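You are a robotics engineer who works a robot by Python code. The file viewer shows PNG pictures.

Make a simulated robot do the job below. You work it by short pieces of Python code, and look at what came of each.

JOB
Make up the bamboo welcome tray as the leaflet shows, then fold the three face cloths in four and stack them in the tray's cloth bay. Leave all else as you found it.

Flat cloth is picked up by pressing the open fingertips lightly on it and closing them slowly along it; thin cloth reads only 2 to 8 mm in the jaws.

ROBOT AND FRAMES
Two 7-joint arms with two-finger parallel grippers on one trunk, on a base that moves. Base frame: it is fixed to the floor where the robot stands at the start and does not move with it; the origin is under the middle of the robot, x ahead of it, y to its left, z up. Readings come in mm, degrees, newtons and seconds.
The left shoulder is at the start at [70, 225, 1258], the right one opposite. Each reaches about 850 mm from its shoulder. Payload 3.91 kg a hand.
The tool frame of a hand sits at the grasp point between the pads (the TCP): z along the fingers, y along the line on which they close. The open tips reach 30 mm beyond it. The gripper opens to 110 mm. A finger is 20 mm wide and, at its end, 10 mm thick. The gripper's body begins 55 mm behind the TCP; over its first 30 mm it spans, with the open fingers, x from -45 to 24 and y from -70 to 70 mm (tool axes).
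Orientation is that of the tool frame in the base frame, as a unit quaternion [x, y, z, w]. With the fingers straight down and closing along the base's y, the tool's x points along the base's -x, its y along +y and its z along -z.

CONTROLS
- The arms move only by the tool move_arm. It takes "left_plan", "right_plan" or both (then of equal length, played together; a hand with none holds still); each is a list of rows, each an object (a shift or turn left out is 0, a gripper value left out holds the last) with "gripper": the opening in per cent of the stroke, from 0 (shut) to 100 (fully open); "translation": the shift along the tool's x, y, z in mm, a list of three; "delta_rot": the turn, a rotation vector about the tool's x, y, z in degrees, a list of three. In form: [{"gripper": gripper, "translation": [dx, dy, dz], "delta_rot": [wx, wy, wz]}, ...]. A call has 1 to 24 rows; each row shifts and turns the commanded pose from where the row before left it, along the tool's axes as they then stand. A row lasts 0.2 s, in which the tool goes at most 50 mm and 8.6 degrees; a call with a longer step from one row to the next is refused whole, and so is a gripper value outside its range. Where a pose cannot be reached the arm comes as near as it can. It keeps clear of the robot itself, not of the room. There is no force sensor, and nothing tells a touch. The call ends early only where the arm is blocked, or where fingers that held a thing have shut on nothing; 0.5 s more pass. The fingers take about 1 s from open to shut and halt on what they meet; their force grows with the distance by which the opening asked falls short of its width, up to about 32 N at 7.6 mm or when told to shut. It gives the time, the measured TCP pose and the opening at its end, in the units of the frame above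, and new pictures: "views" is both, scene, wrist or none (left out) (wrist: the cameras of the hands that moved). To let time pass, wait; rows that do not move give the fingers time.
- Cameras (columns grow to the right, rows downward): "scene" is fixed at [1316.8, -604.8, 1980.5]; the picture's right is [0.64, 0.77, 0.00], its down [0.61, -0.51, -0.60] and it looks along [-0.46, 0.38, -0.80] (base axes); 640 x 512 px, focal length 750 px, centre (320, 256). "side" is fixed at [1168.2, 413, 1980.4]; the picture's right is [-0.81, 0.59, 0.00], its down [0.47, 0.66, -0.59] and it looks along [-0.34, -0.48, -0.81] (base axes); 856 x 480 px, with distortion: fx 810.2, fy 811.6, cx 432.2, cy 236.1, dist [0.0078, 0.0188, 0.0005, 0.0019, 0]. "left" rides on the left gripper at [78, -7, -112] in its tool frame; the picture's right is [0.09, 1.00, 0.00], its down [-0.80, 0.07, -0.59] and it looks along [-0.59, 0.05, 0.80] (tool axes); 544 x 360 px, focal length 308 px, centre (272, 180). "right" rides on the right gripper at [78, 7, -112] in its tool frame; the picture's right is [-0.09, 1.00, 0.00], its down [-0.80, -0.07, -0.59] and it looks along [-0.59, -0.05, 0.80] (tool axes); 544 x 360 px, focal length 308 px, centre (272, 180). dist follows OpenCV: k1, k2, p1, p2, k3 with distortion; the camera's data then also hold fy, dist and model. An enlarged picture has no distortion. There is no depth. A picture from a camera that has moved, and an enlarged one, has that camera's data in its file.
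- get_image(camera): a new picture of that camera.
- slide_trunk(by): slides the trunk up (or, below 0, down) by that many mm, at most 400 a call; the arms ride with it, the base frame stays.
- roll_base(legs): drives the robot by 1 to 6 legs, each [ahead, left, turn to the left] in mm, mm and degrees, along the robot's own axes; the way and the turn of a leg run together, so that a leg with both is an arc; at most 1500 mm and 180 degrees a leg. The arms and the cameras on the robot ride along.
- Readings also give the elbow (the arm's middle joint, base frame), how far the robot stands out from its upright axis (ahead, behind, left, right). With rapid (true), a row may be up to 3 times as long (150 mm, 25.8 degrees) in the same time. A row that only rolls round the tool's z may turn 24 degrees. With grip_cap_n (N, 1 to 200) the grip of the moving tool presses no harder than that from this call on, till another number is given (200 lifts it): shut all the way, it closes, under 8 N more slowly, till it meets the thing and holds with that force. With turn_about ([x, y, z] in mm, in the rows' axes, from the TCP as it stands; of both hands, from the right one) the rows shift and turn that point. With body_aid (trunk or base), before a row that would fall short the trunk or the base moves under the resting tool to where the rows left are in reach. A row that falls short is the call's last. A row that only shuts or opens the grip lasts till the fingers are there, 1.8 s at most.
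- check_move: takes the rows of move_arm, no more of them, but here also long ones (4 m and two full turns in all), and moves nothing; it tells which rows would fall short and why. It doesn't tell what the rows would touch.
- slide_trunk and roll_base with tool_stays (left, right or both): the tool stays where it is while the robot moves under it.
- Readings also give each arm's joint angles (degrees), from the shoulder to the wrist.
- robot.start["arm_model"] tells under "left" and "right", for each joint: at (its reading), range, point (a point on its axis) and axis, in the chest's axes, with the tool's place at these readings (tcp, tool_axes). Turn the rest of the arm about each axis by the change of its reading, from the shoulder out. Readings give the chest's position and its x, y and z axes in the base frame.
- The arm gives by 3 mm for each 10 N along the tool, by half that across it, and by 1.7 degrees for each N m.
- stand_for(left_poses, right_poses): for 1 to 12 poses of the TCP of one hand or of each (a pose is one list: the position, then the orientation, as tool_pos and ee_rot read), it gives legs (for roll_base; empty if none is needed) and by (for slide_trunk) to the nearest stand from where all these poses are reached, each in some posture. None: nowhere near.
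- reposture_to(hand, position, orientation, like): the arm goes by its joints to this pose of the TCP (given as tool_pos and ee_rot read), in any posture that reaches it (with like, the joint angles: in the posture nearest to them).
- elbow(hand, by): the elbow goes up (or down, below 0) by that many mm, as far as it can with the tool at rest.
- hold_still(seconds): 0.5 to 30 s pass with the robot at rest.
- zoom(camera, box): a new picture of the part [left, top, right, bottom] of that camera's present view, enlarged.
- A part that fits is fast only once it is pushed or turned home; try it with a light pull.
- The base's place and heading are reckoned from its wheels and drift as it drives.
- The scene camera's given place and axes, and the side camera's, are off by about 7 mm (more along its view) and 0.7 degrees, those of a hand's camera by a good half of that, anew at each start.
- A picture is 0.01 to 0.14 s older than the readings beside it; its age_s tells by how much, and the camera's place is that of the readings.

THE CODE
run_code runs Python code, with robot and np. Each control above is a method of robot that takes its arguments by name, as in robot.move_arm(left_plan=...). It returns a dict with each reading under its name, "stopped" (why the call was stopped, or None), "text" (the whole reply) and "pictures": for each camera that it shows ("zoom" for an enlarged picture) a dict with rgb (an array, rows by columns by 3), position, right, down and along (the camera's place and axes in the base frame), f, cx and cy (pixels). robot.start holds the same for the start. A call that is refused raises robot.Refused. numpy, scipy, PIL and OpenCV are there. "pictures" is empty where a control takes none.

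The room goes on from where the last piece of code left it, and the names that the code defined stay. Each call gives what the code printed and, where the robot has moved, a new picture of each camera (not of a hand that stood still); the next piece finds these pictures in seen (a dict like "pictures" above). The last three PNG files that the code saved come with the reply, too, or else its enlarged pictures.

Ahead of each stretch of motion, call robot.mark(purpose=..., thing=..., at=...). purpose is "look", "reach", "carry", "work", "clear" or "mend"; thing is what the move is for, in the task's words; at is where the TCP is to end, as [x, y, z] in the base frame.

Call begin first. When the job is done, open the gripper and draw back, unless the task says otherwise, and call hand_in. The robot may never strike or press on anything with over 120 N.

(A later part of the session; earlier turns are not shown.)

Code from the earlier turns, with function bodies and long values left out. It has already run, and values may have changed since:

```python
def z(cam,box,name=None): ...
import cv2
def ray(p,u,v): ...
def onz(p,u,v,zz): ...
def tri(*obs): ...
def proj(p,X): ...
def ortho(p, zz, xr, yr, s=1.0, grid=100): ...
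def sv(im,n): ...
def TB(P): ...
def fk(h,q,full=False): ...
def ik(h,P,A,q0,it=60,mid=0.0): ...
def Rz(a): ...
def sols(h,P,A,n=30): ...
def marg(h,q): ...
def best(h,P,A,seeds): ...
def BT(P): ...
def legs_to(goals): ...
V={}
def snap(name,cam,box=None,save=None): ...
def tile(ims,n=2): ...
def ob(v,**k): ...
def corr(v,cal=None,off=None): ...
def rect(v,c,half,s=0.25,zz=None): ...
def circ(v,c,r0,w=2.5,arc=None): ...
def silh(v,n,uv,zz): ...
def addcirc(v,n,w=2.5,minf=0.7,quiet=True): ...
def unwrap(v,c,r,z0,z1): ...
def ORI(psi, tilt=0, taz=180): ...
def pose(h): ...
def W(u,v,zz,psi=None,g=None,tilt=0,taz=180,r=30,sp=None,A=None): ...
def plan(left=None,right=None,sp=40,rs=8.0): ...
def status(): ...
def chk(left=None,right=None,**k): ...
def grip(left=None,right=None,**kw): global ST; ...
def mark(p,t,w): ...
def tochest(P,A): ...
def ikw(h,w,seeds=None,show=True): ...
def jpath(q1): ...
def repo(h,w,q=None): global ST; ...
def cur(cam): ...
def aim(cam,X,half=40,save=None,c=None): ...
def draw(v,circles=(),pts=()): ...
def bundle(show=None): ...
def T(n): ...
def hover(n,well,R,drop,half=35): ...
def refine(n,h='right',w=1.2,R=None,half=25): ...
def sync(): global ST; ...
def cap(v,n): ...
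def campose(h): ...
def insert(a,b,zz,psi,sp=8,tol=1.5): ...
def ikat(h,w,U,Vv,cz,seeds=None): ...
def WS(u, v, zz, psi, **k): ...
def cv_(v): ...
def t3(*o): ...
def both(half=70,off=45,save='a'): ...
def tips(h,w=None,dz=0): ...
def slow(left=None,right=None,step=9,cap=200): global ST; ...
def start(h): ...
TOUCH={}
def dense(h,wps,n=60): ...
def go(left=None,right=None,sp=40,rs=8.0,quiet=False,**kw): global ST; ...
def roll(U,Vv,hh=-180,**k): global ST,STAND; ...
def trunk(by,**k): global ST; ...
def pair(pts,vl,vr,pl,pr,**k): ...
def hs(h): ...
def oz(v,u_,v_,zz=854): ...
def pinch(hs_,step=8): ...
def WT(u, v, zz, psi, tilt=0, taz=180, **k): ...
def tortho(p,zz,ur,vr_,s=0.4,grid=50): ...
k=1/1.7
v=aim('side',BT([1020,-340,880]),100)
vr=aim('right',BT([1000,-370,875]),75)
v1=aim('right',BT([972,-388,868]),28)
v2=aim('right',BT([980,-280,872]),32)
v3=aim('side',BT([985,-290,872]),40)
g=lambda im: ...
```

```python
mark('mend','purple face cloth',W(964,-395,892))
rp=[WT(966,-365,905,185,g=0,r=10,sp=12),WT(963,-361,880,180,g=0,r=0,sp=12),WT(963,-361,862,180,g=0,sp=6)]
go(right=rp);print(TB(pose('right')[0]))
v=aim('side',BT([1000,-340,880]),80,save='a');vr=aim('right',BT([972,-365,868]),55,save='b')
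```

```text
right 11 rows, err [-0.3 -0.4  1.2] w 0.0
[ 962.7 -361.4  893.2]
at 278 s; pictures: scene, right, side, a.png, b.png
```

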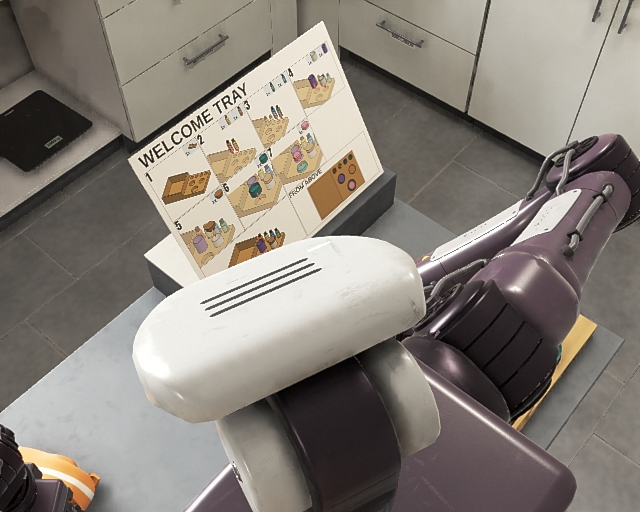

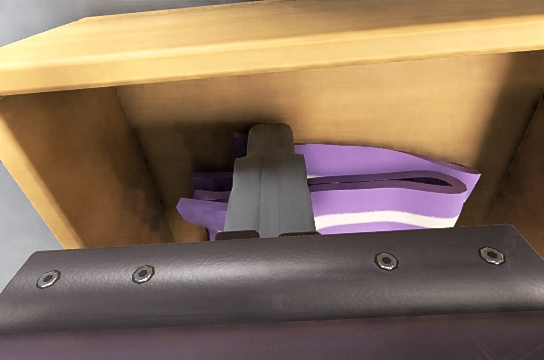

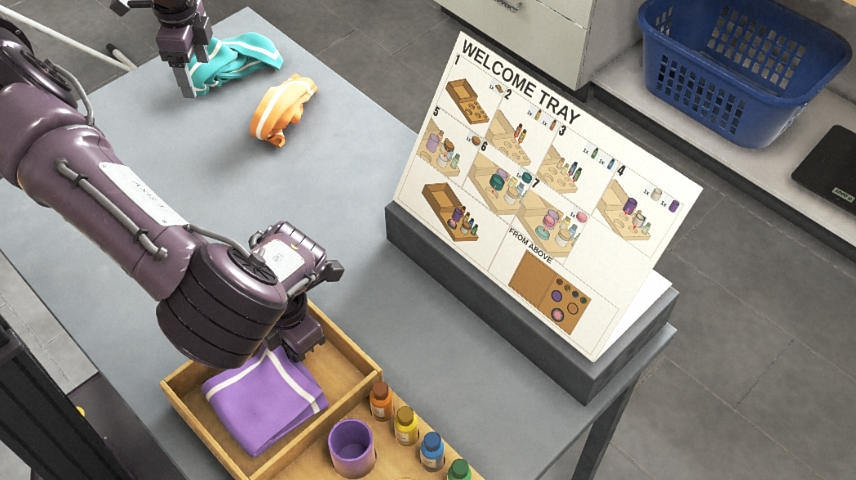

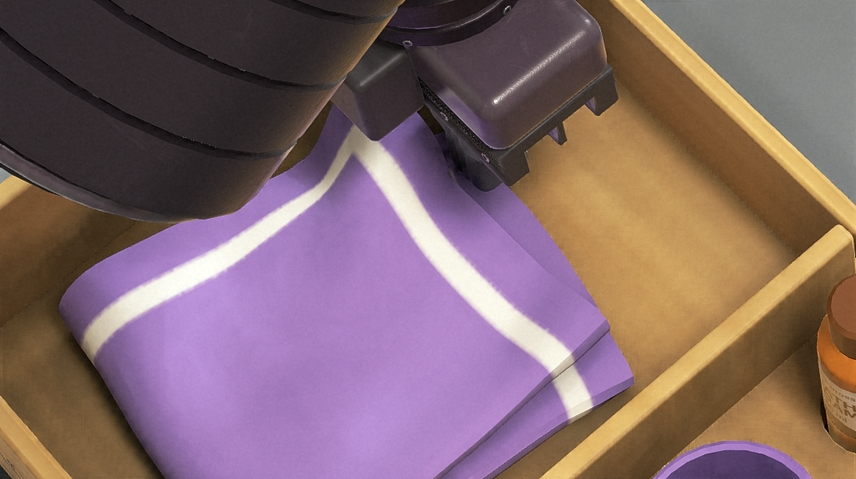

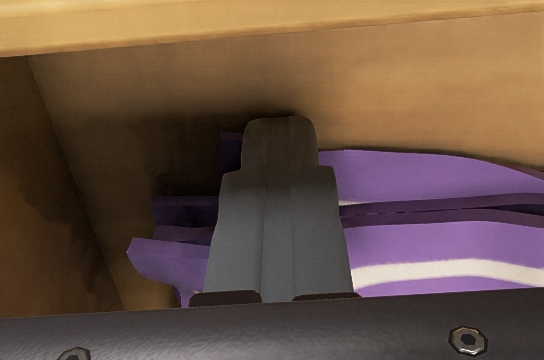

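```python
TOUCH['right']=True
go(right=[WT(965,-394,861.7,180,g=0)],sp=6)
v=aim('side',BT([1020,-340,880]),100);vr=hs('right')
sv(tortho(cv_(v),875,(930,1160),(-450,-220)),'a');sv(g(cv2.resize(V[vr]['p']['rgb'],None,fx=1.7,fy=1.7,interpolation=cv2.INTER_CUBIC)),'b')
```

```text
right 7 rows, err [-0.3  1.5  1.4] w 0.0
at 279 s; pictures: scene, right, side, a.png, b.png
```

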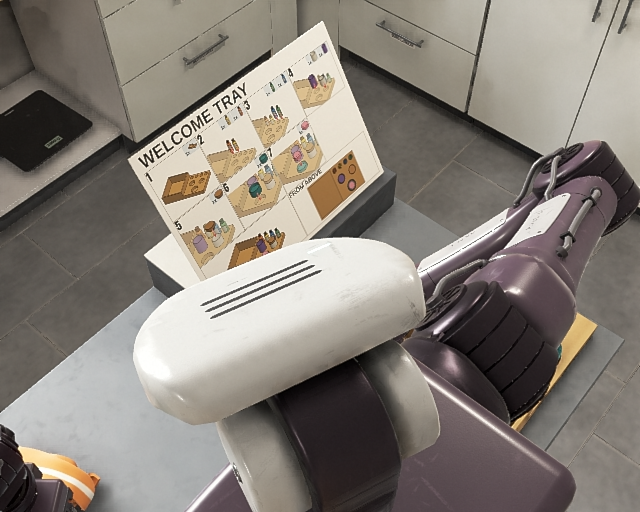

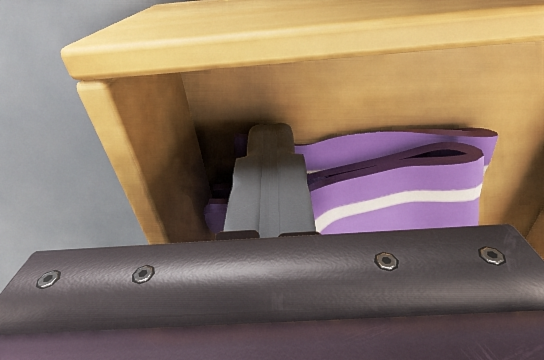

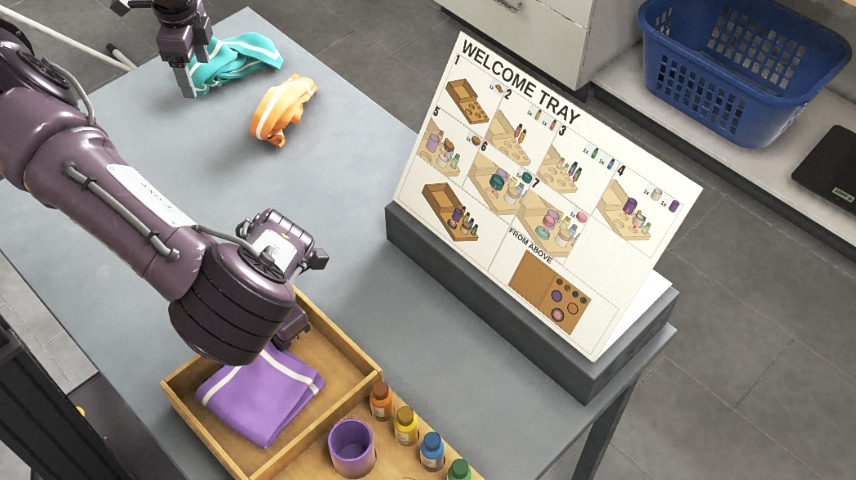

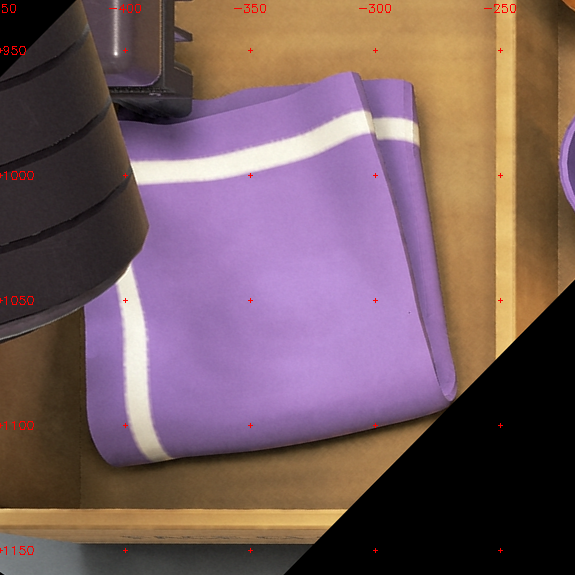

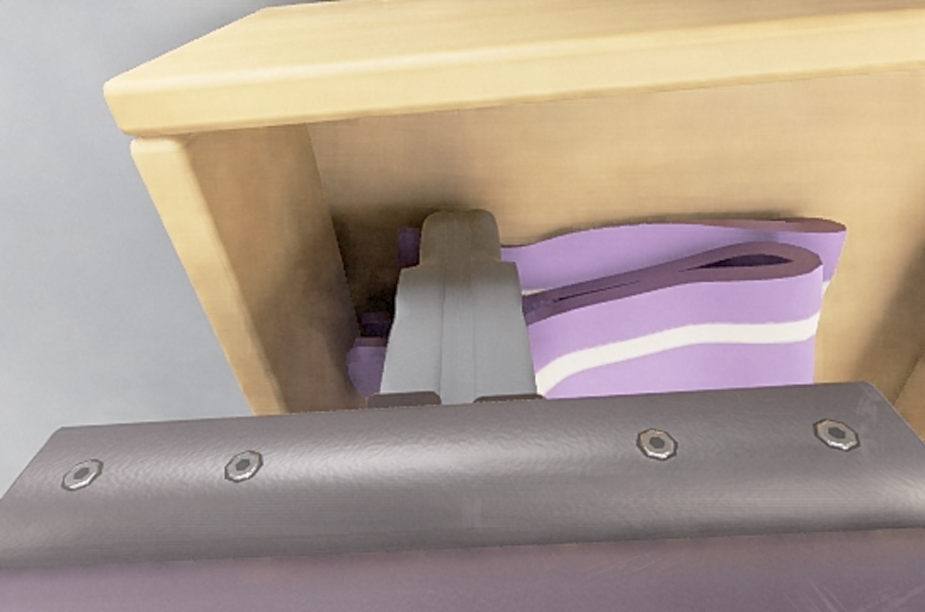

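```python
go(right=[WT(963,-352,861.7,180,g=0)],sp=8)
TOUCH.clear()
go(right=[WT(962,-352,900,182,g=0,r=15,sp=15),WT(985,-378,930,222,g=50)],sp=20)
v=aim('side',BT([1020,-340,880]),100);vr=aim('right',BT([985,-375,875]),55)
sv(V[v]['p']['rgb'],'a');sv(g(cv2.resize(V[vr]['p']['rgb'],None,fx=1.7,fy=1.7,interpolation=cv2.INTER_CUBIC)),'b')
```

```text
right 7 rows, err [-0.3 -1.3  1.5] w 0.0
right 9 rows, err [ 0.2  0.9 -1.3] w 49.9
at 283 s; pictures: scene, right, side, a.png, b.png
```

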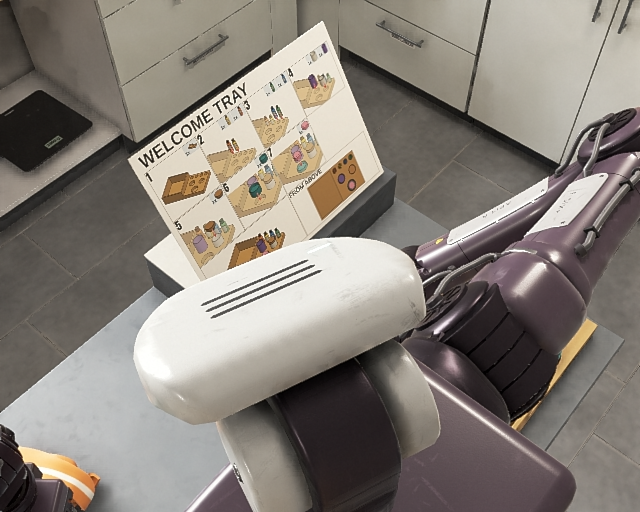

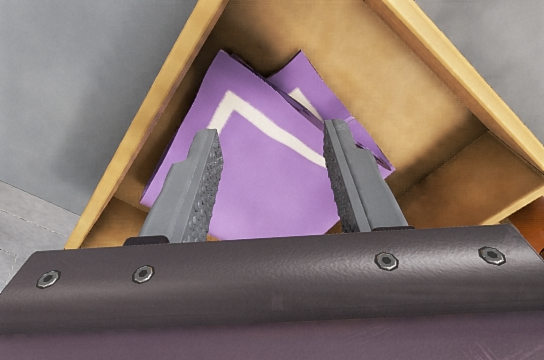

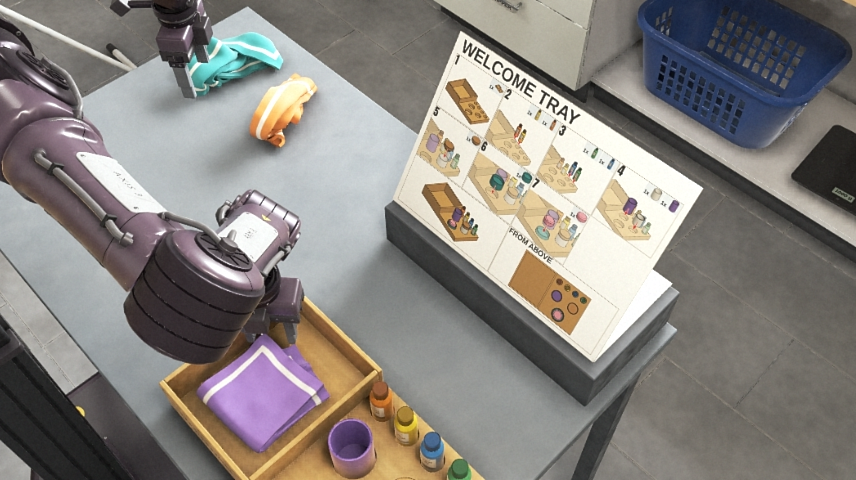

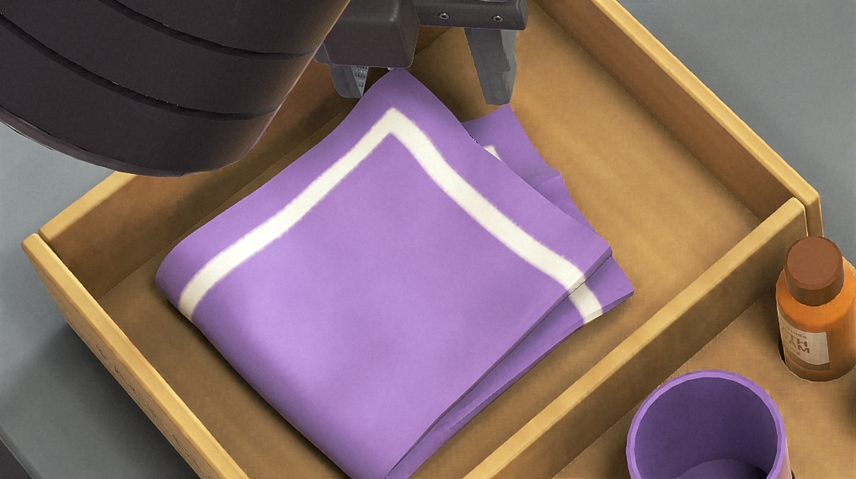

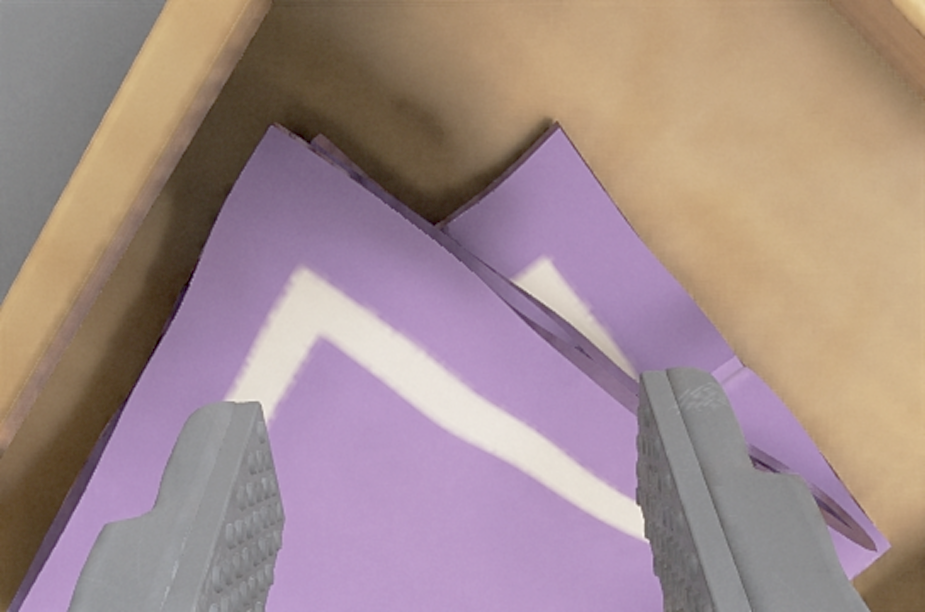

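```python
k=1/1.7
for n,q,zz in (('L2 corner',(556,122),864),('notch',(440,226),866),('wrinkle',(740,360),867),('top corner',(272,126),872),('top edge',(640,390),875),('L2 closed',(888,547),868)): print(n,oz(vr,q[0]*k,q[1]*k,zz))
```

```text
L2 corner [ 952.2 -380.1  864. ]
notch [ 978.2 -385.6  866. ]
wrinkle [ 963.4 -324.1  867. ]
top corner [ 980.2 -418.8  872. ]
top edge [ 977.6 -338.7  875. ]
L2 closed [ 974.3 -267.3  868. ]
at 283 s; pictures: none, as the robot has not moved
```

```python
go(right=[WT(966,-368,895,182,g=46,r=10),WT(964,-368,876,180,g=46,r=0,sp=12),WT(964,-368,861.5,180,g=46,sp=6)],sp=20)
pinch(['right'])
vr=hs('right');sv(g(V[vr]['p']['rgb']),'b')
rp=[WT(960,-370,960,175,r=30,sp=20),WT(870,-440,1100,130,r=60),WT(790,-560,1180,60)]
r=chk(right=rp,sp=30)
```

```text
right 11 rows, err [-0.   0.3  1.8] w 43.8
right width 14.4 [ 963.9 -367.   893.3] None
right width 5.0 None
21 rows: every row is in reach
at 290 s; pictures: scene, right, side, b.png
```

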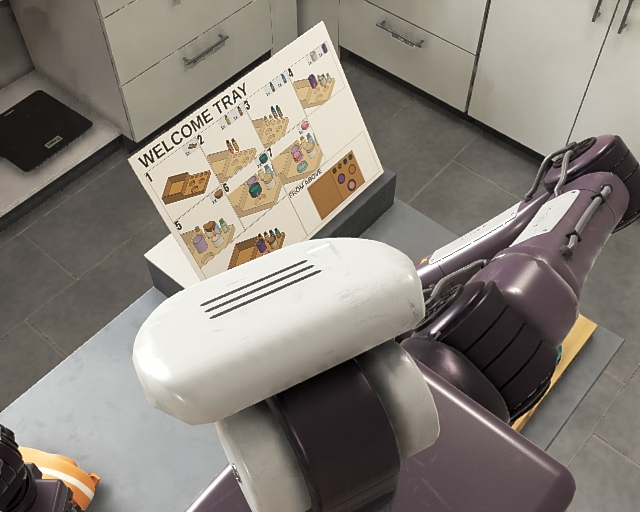

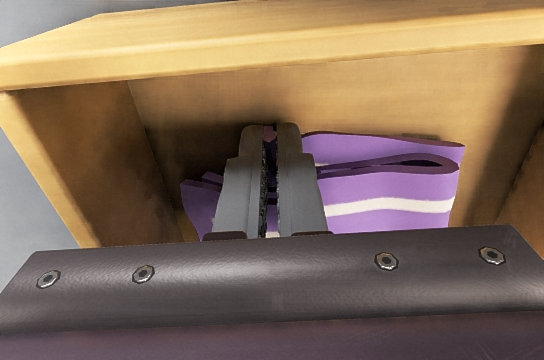

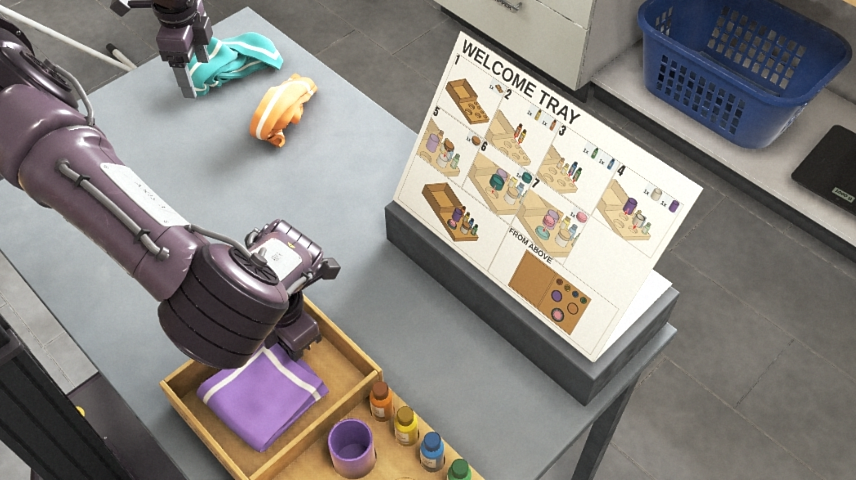

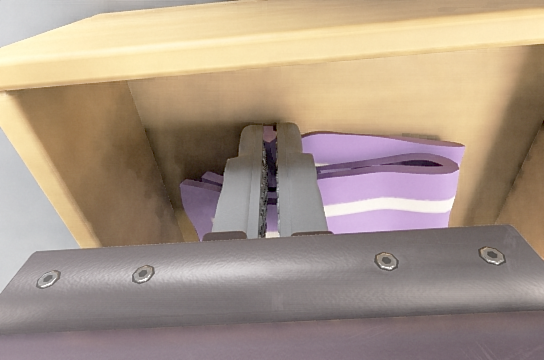

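```python
lp=[W(790,-840,1045,-62,tilt=10,taz=90),W(810,-850,1055,-80,tilt=25,taz=90),W(820,-850,1060,-90,tilt=35,taz=90)]
r=chk(left=lp,right=rp,sp=30);assert 'every row' in r['text']
mark('mend','purple face cloth',rp[-1]);go(left=lp,right=rp,sp=30);status()
vl=hs('left');sv(cv2.resize(V[vl]['p']['rgb'],None,fx=1.7,fy=1.7,interpolation=cv2.INTER_CUBIC),'a');v=aim('side',BT([800,-560,1000]),200,save='b')
```

```text
19 rows: every row is in reach
left 19 rows, err [-0.5 -0.2 -0.3] w 78.7
right 19 rows, err [-0.2 -0.  -0.8] w 4.0
left [ 819.5 -850.2 1059.7] psi 270.0 tilt 34.6 w 78.7 [  91.   64. -119.  120.  -37.    8.   51.] elb [  982. -1205.  1406.]
right [ 789.8 -560.  1209.2] psi 60.0 tilt 0.1 w 4.0 [ 124.   41. -117.  121.  -74.   20.  107.] elb [ 927. -310. 1538.]
t 295.1 stopped None
at 295 s; pictures: scene, right, left, side, a.png, b.png
```

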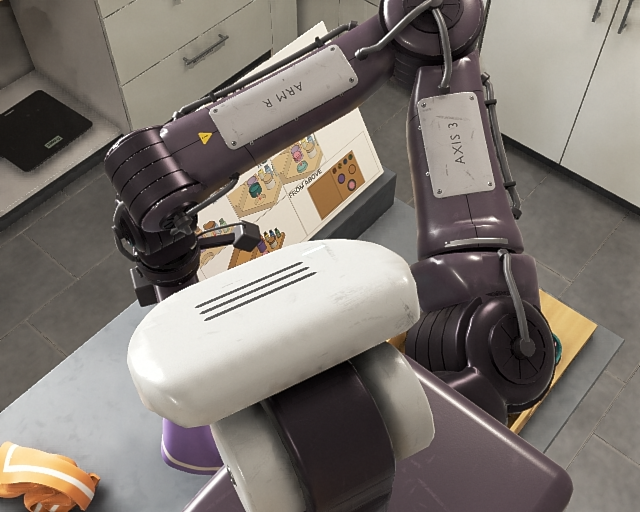

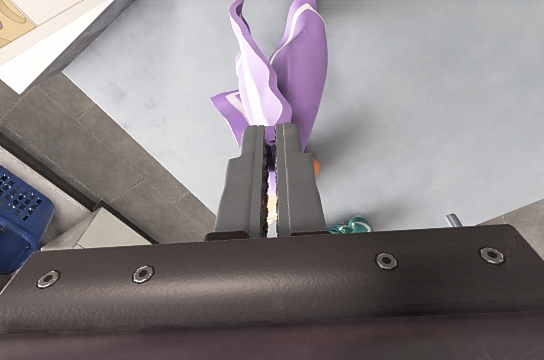

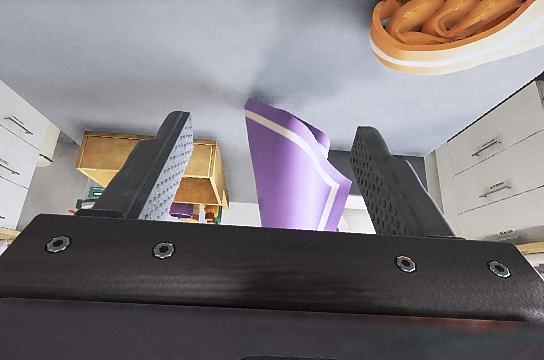

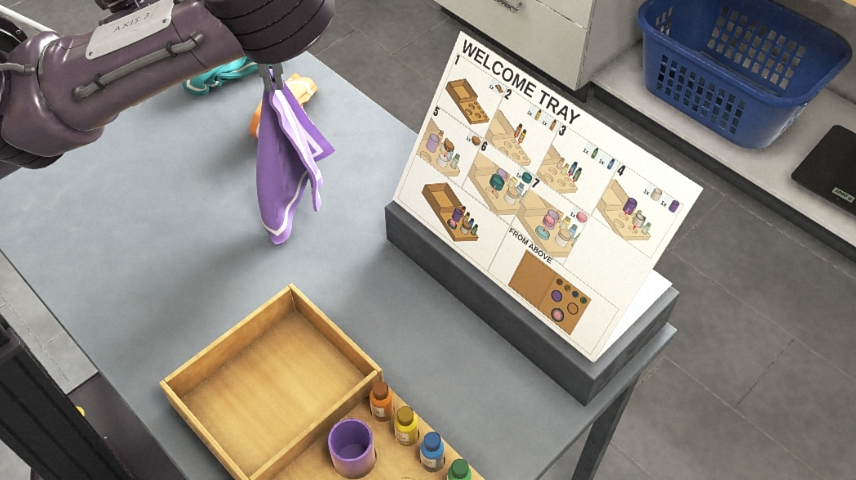

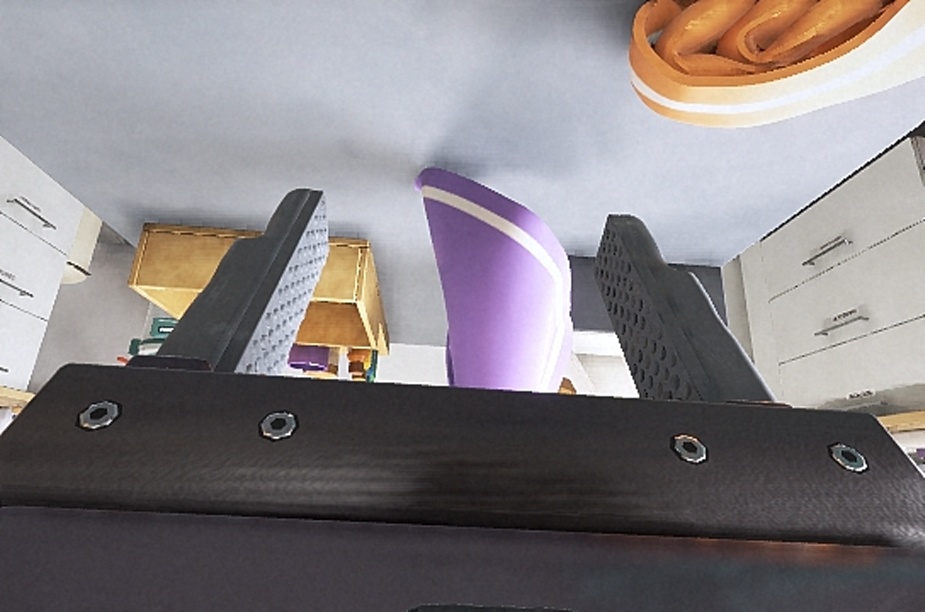

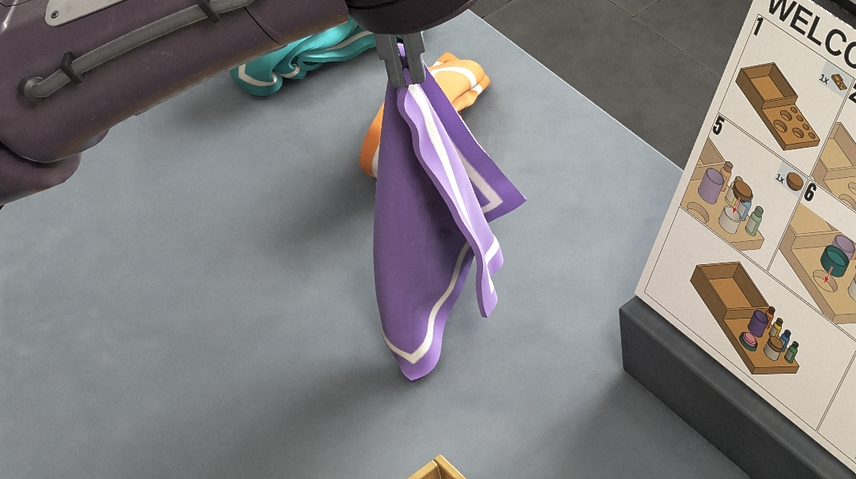

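```python
rp=[WT(800,-560,1205,150)]
r=chk(right=rp);assert 'every row' in r['text']
go(right=rp,rs=7)
ST=robot.hold_still(seconds=1.5)
vl=hs('left');sv(cv2.resize(V[vl]['p']['rgb'],None,fx=1.7,fy=1.7,interpolation=cv2.INTER_CUBIC),'a');v=aim('side',BT([800,-580,1000]),200,save='b');vr=hs('right')
```

```text
13 rows: every row is in reach
right 14 rows, err [0.4 0.7 0.4] w 4.0
at 303 s; pictures: scene, right, side, a.png, b.png
```

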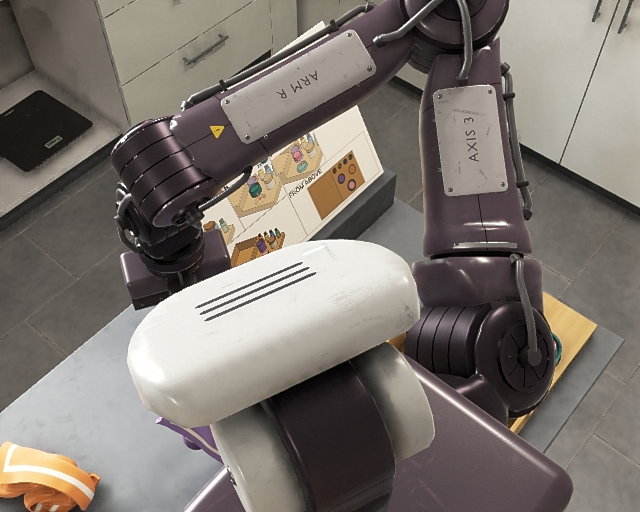

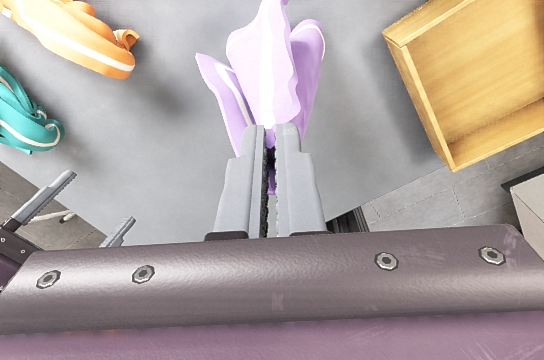

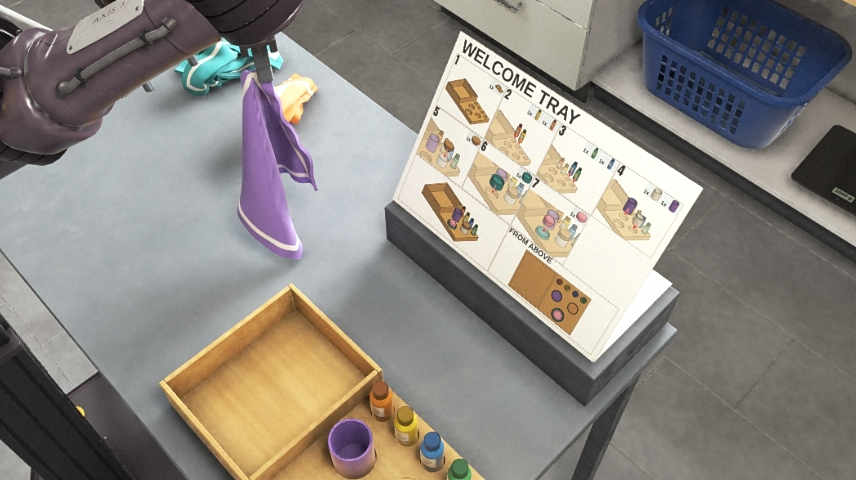

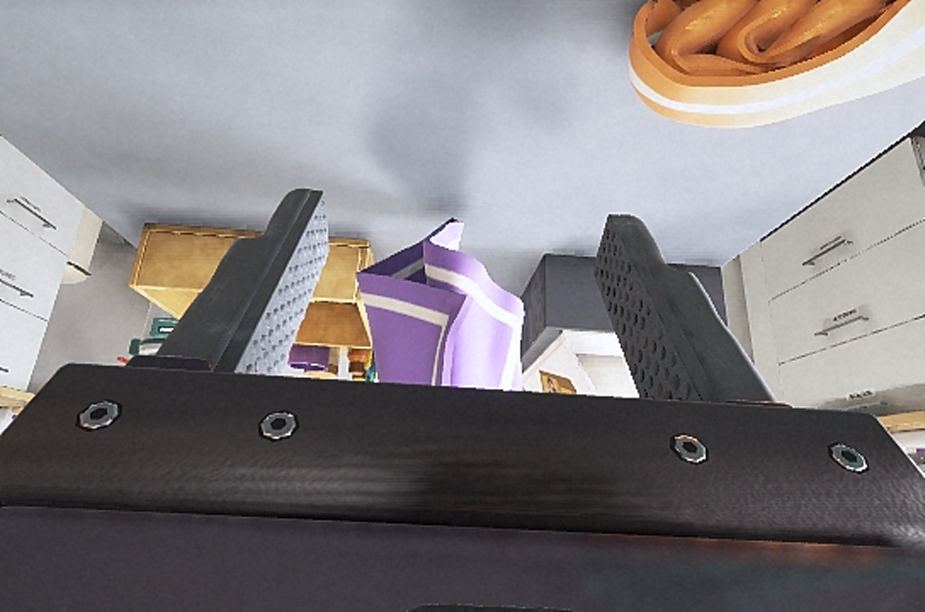

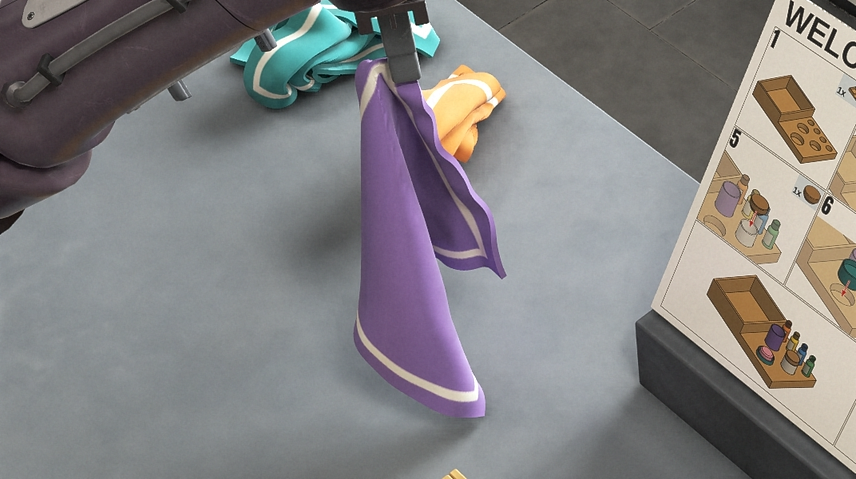

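```python
k=1/1.7
v1=aim('left',BT([800,-630,975]),55);v2=aim('right',BT([800,-630,975]),55)
print(t3((vl,467*k,297*k),(vr,195,53)))
sv(tile([V[v1]['p']['rgb'],V[v2]['p']['rgb']]),'a')
```

```text
(array([ 782.8, -634.6,  979.6]), np.float64(21.1))
at 305 s; pictures: a.png
```

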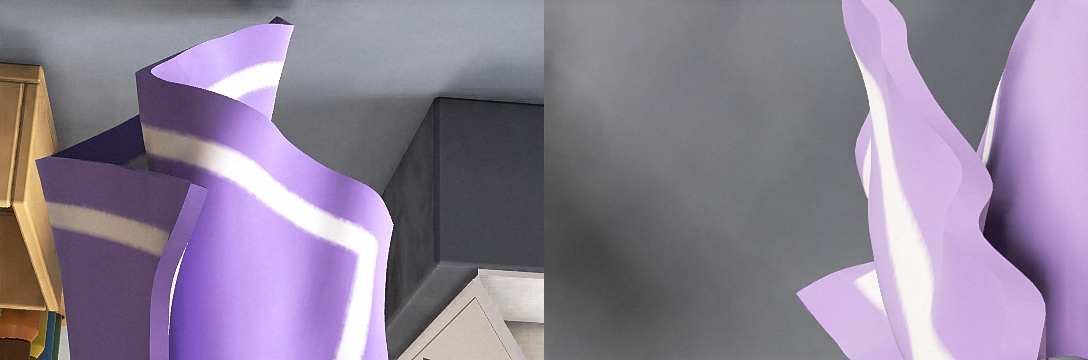

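```python
ST=robot.hold_still(seconds=6)
vl=hs('left');vr=hs('right');ST=robot.hold_still(seconds=0.5);vl2=hs('left');vr2=hs('right')
sv(tile([V[x]['p']['rgb'] for x in (vl,vr,vl2,vr2)]),'a')
```

```text
at 314 s; pictures: scene, side, a.png
```

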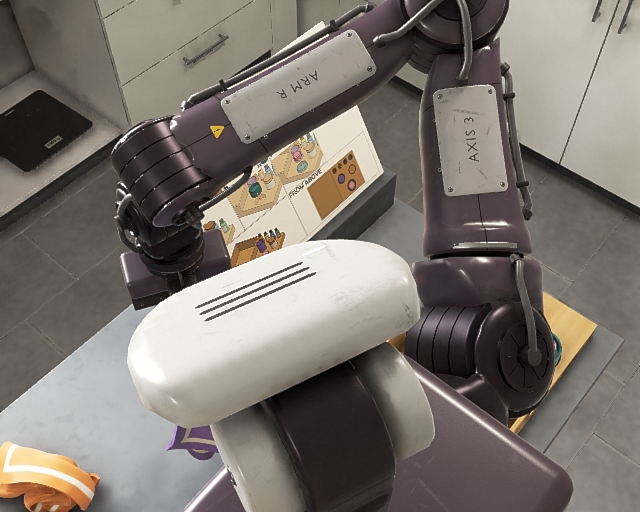

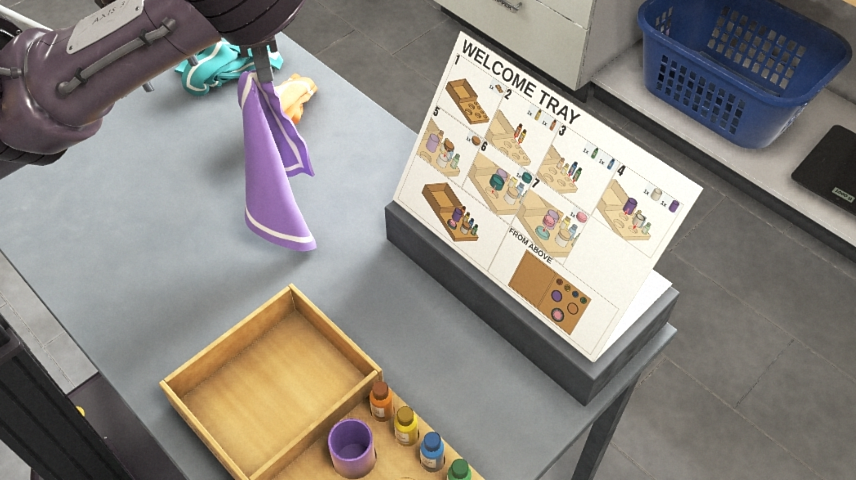

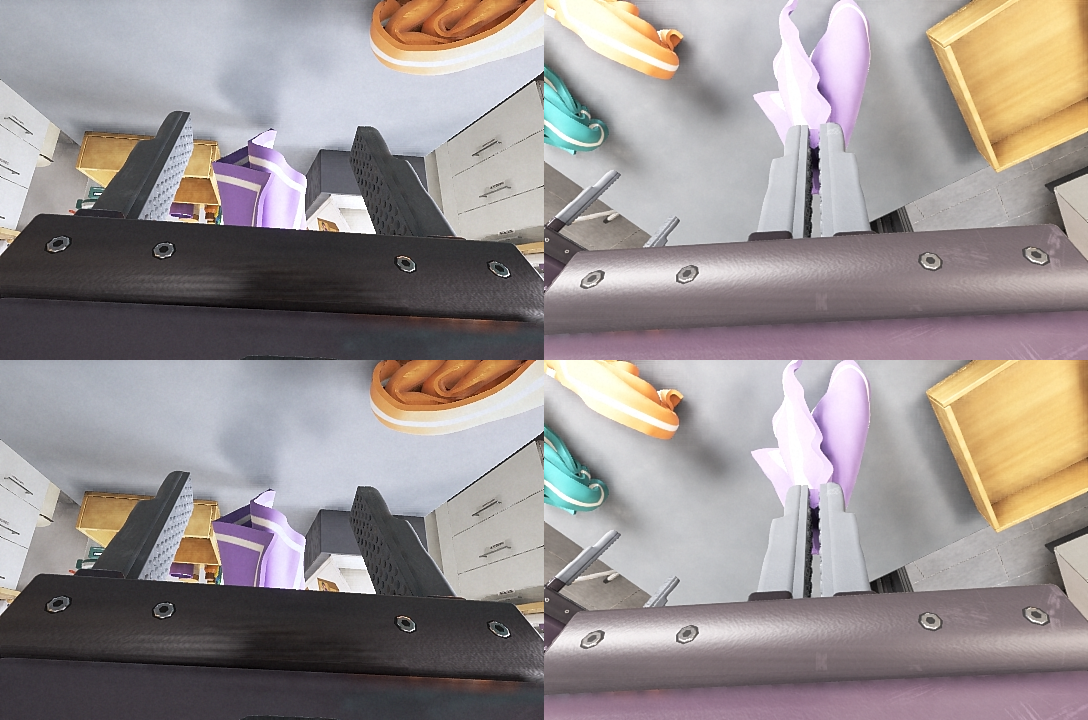

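```python
print(t3((vl,268,174),(vr,209,95)),t3((vl2,272,171),(vr2,207,90)))
sv(tile([cv2.resize(V[vl2]['p']['rgb'][115:235,190:330],None,fx=4,fy=4,interpolation=cv2.INTER_CUBIC),cv2.resize(V[vr2]['p']['rgb'][0:150,190:340],None,fx=4,fy=4,interpolation=cv2.INTER_CUBIC)]),'a')
v=aim('side',BT([800,-580,960]),130,save='b');vs=aim('scene',BT([790,-610,970]),90,save='c')
```

```text
(array([ 809. , -652.5,  986.6]), np.float64(3.6)) (array([ 804.3, -651.9,  982.5]), np.float64(4.0))
at 315 s; pictures: a.png, b.png, c.png
```

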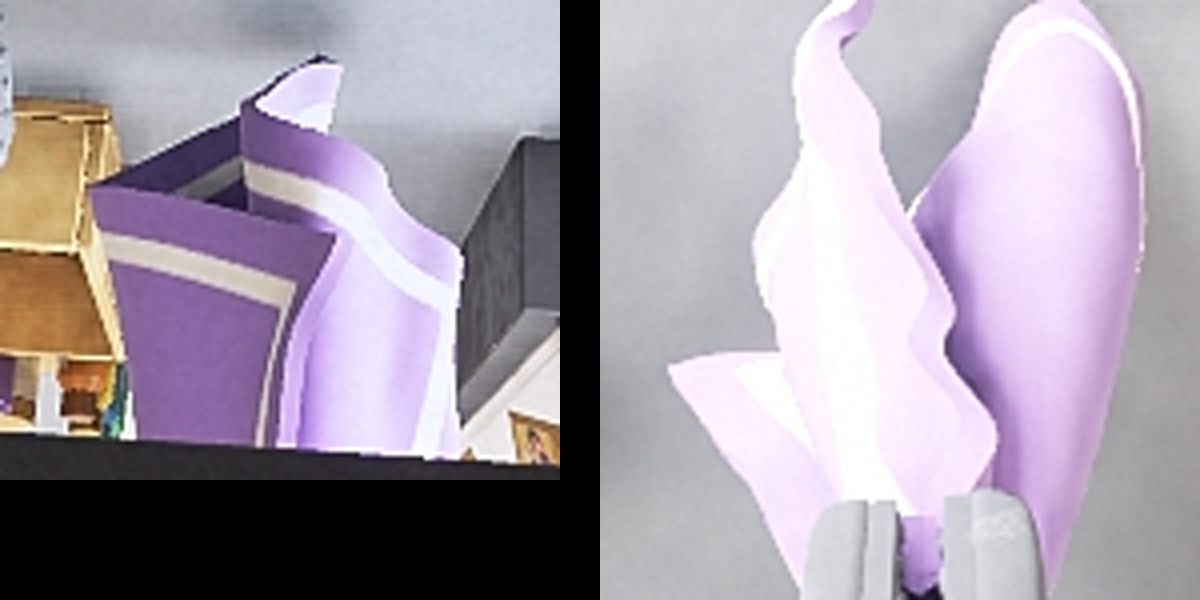

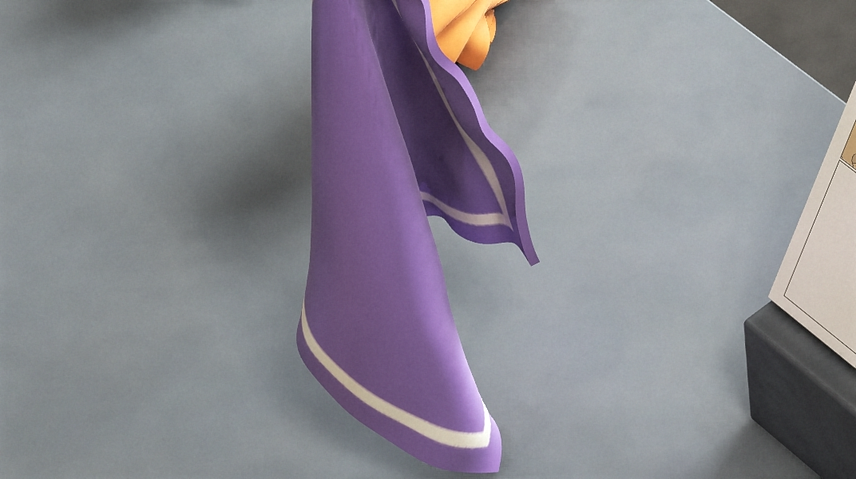

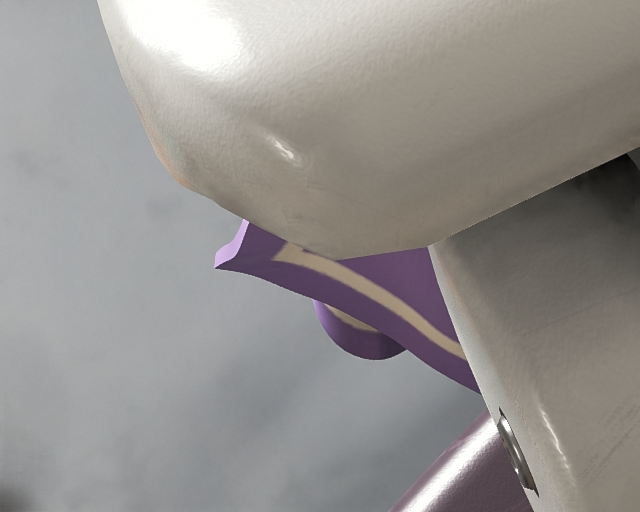

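```python
Aq=ORI(-114,62,66);zt=TB(Aq[:,2]);tipc=np.array([822,-624,981.])
pre=tipc-62*zt
lp=[WT(*(tipc-120*zt),-110,55,70,g=66,r=30),WT(*pre,-114,62,66,g=66,sp=20)]
r=chk(left=lp+[WT(*tipc,-114,62,66)]);assert 'every row' in r['text']
mark('mend','purple face cloth',WT(*tipc,-114,62,66));go(left=lp,sp=30);status()
vl=hs('left');vr=hs('right');vs=aim('scene',BT([790,-660,990]),100)
sv(tile([V[vl]['p']['rgb'],V[vr]['p']['rgb'],V[vs]['p']['rgb']]),'a')
```

```text
9 rows: every row is in reach
left 8 rows, err [0.6 0.8 0.3] w 65.8
left [ 789.6 -697.4 1024.5] psi 245.8 tilt 62.3 w 65.8 [  74.   33. -113.   86.  -22.   42.   39.] elb [  878. -1088.  1332.]
right [ 800.6 -559.1 1235.1] psi 149.9 tilt 0.2 w 4.0 [ 133.   40. -121.  124.  -71.   25.   19.] elb [ 947. -313. 1570.]
t 317.3 stopped None
at 317 s; pictures: scene, left, side, a.png
```

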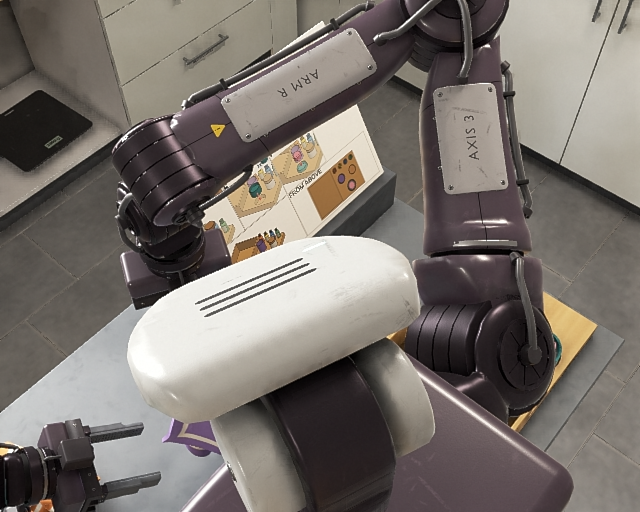

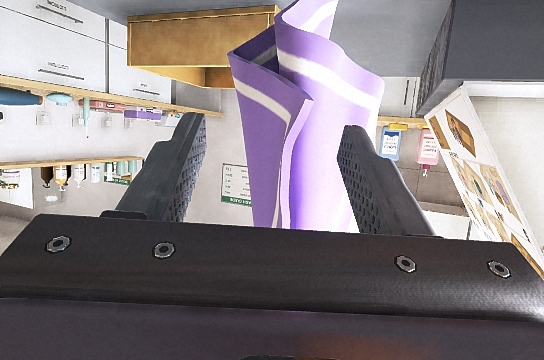

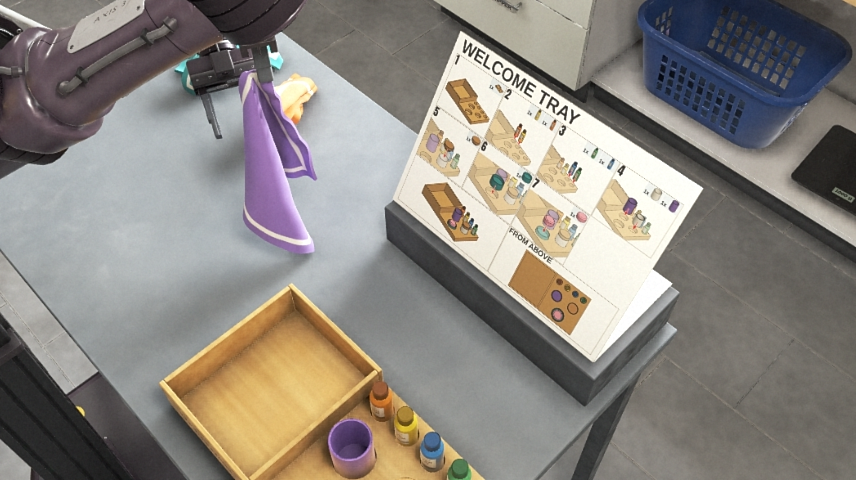

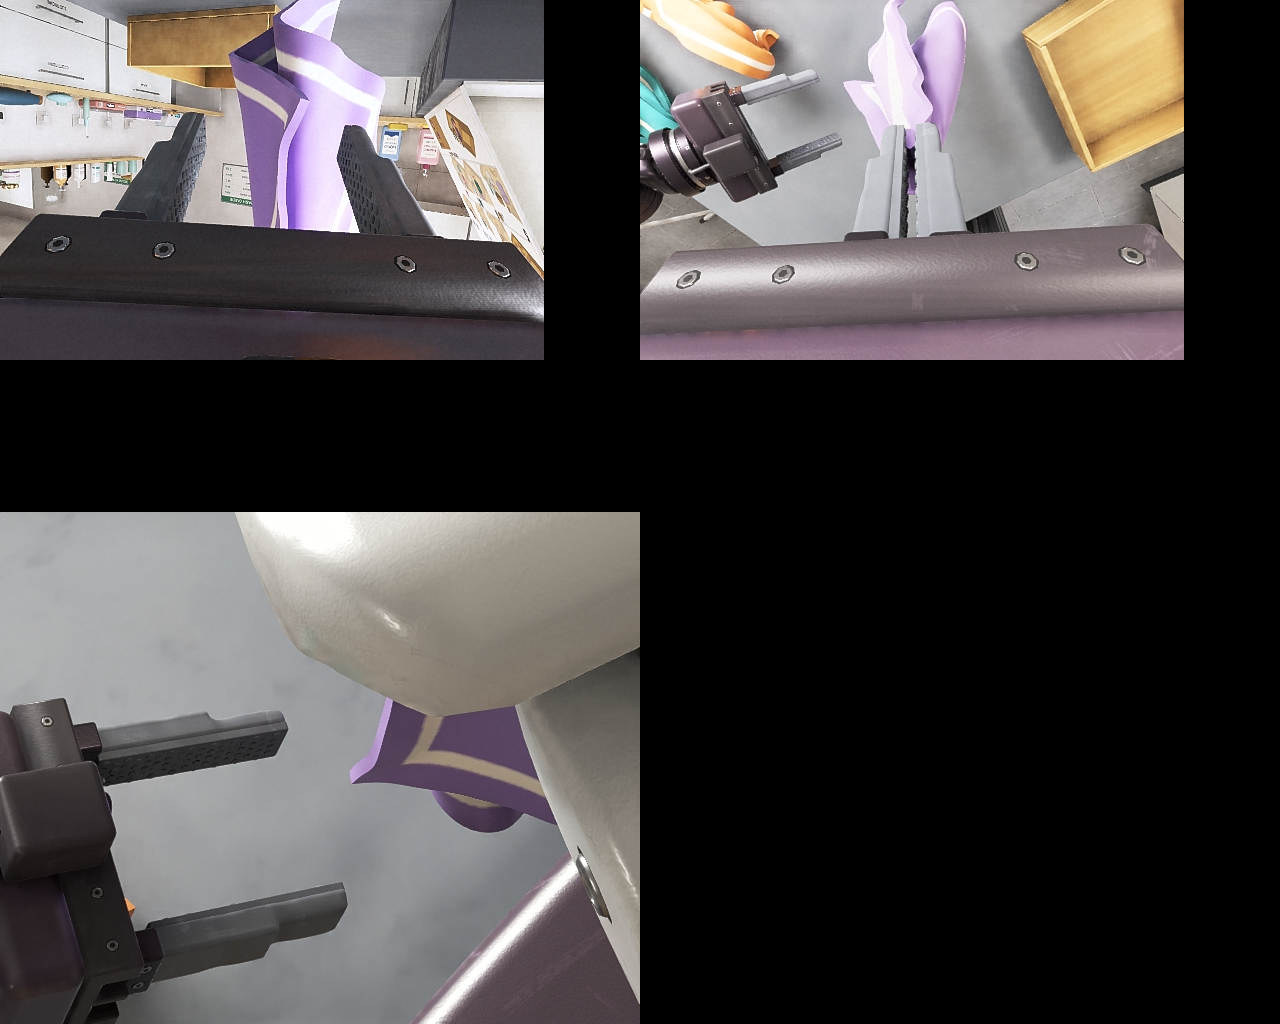

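```python
Cn,e=t3((vl,308,99),(vr,204,83),(vs,352,781-512));Sn,e2=t3((vl,294,115),(vs,405,764-512));print(Cn,e,Sn,e2)
P,A=pose('left');print('in tool',A.T@(BT(Cn)-P),A.T@(BT(Sn)-P))
tipc=Cn+np.array([17,28,-3.])
go(left=[WT(*tipc,-114,62,66,g=60)],sp=16)
grip(left=0)
vl=hs('left');vs=aim('scene',BT([800,-650,990]),80)
sv(tile([V[vl]['p']['rgb'],V[vs]['p']['rgb']]),'a')
```

```text
[ 791.4 -646.9  987.6] 0.6 [ 804.8 -629.1  995. ] 0.9
in tool [11.  18.9 58.6] [-5.7 13.9 74.4]
left 5 rows, err [ 0.  -0.4 -0.2] w 59.7
left width 3.8 None
at 322 s; pictures: scene, left, side, a.png
```

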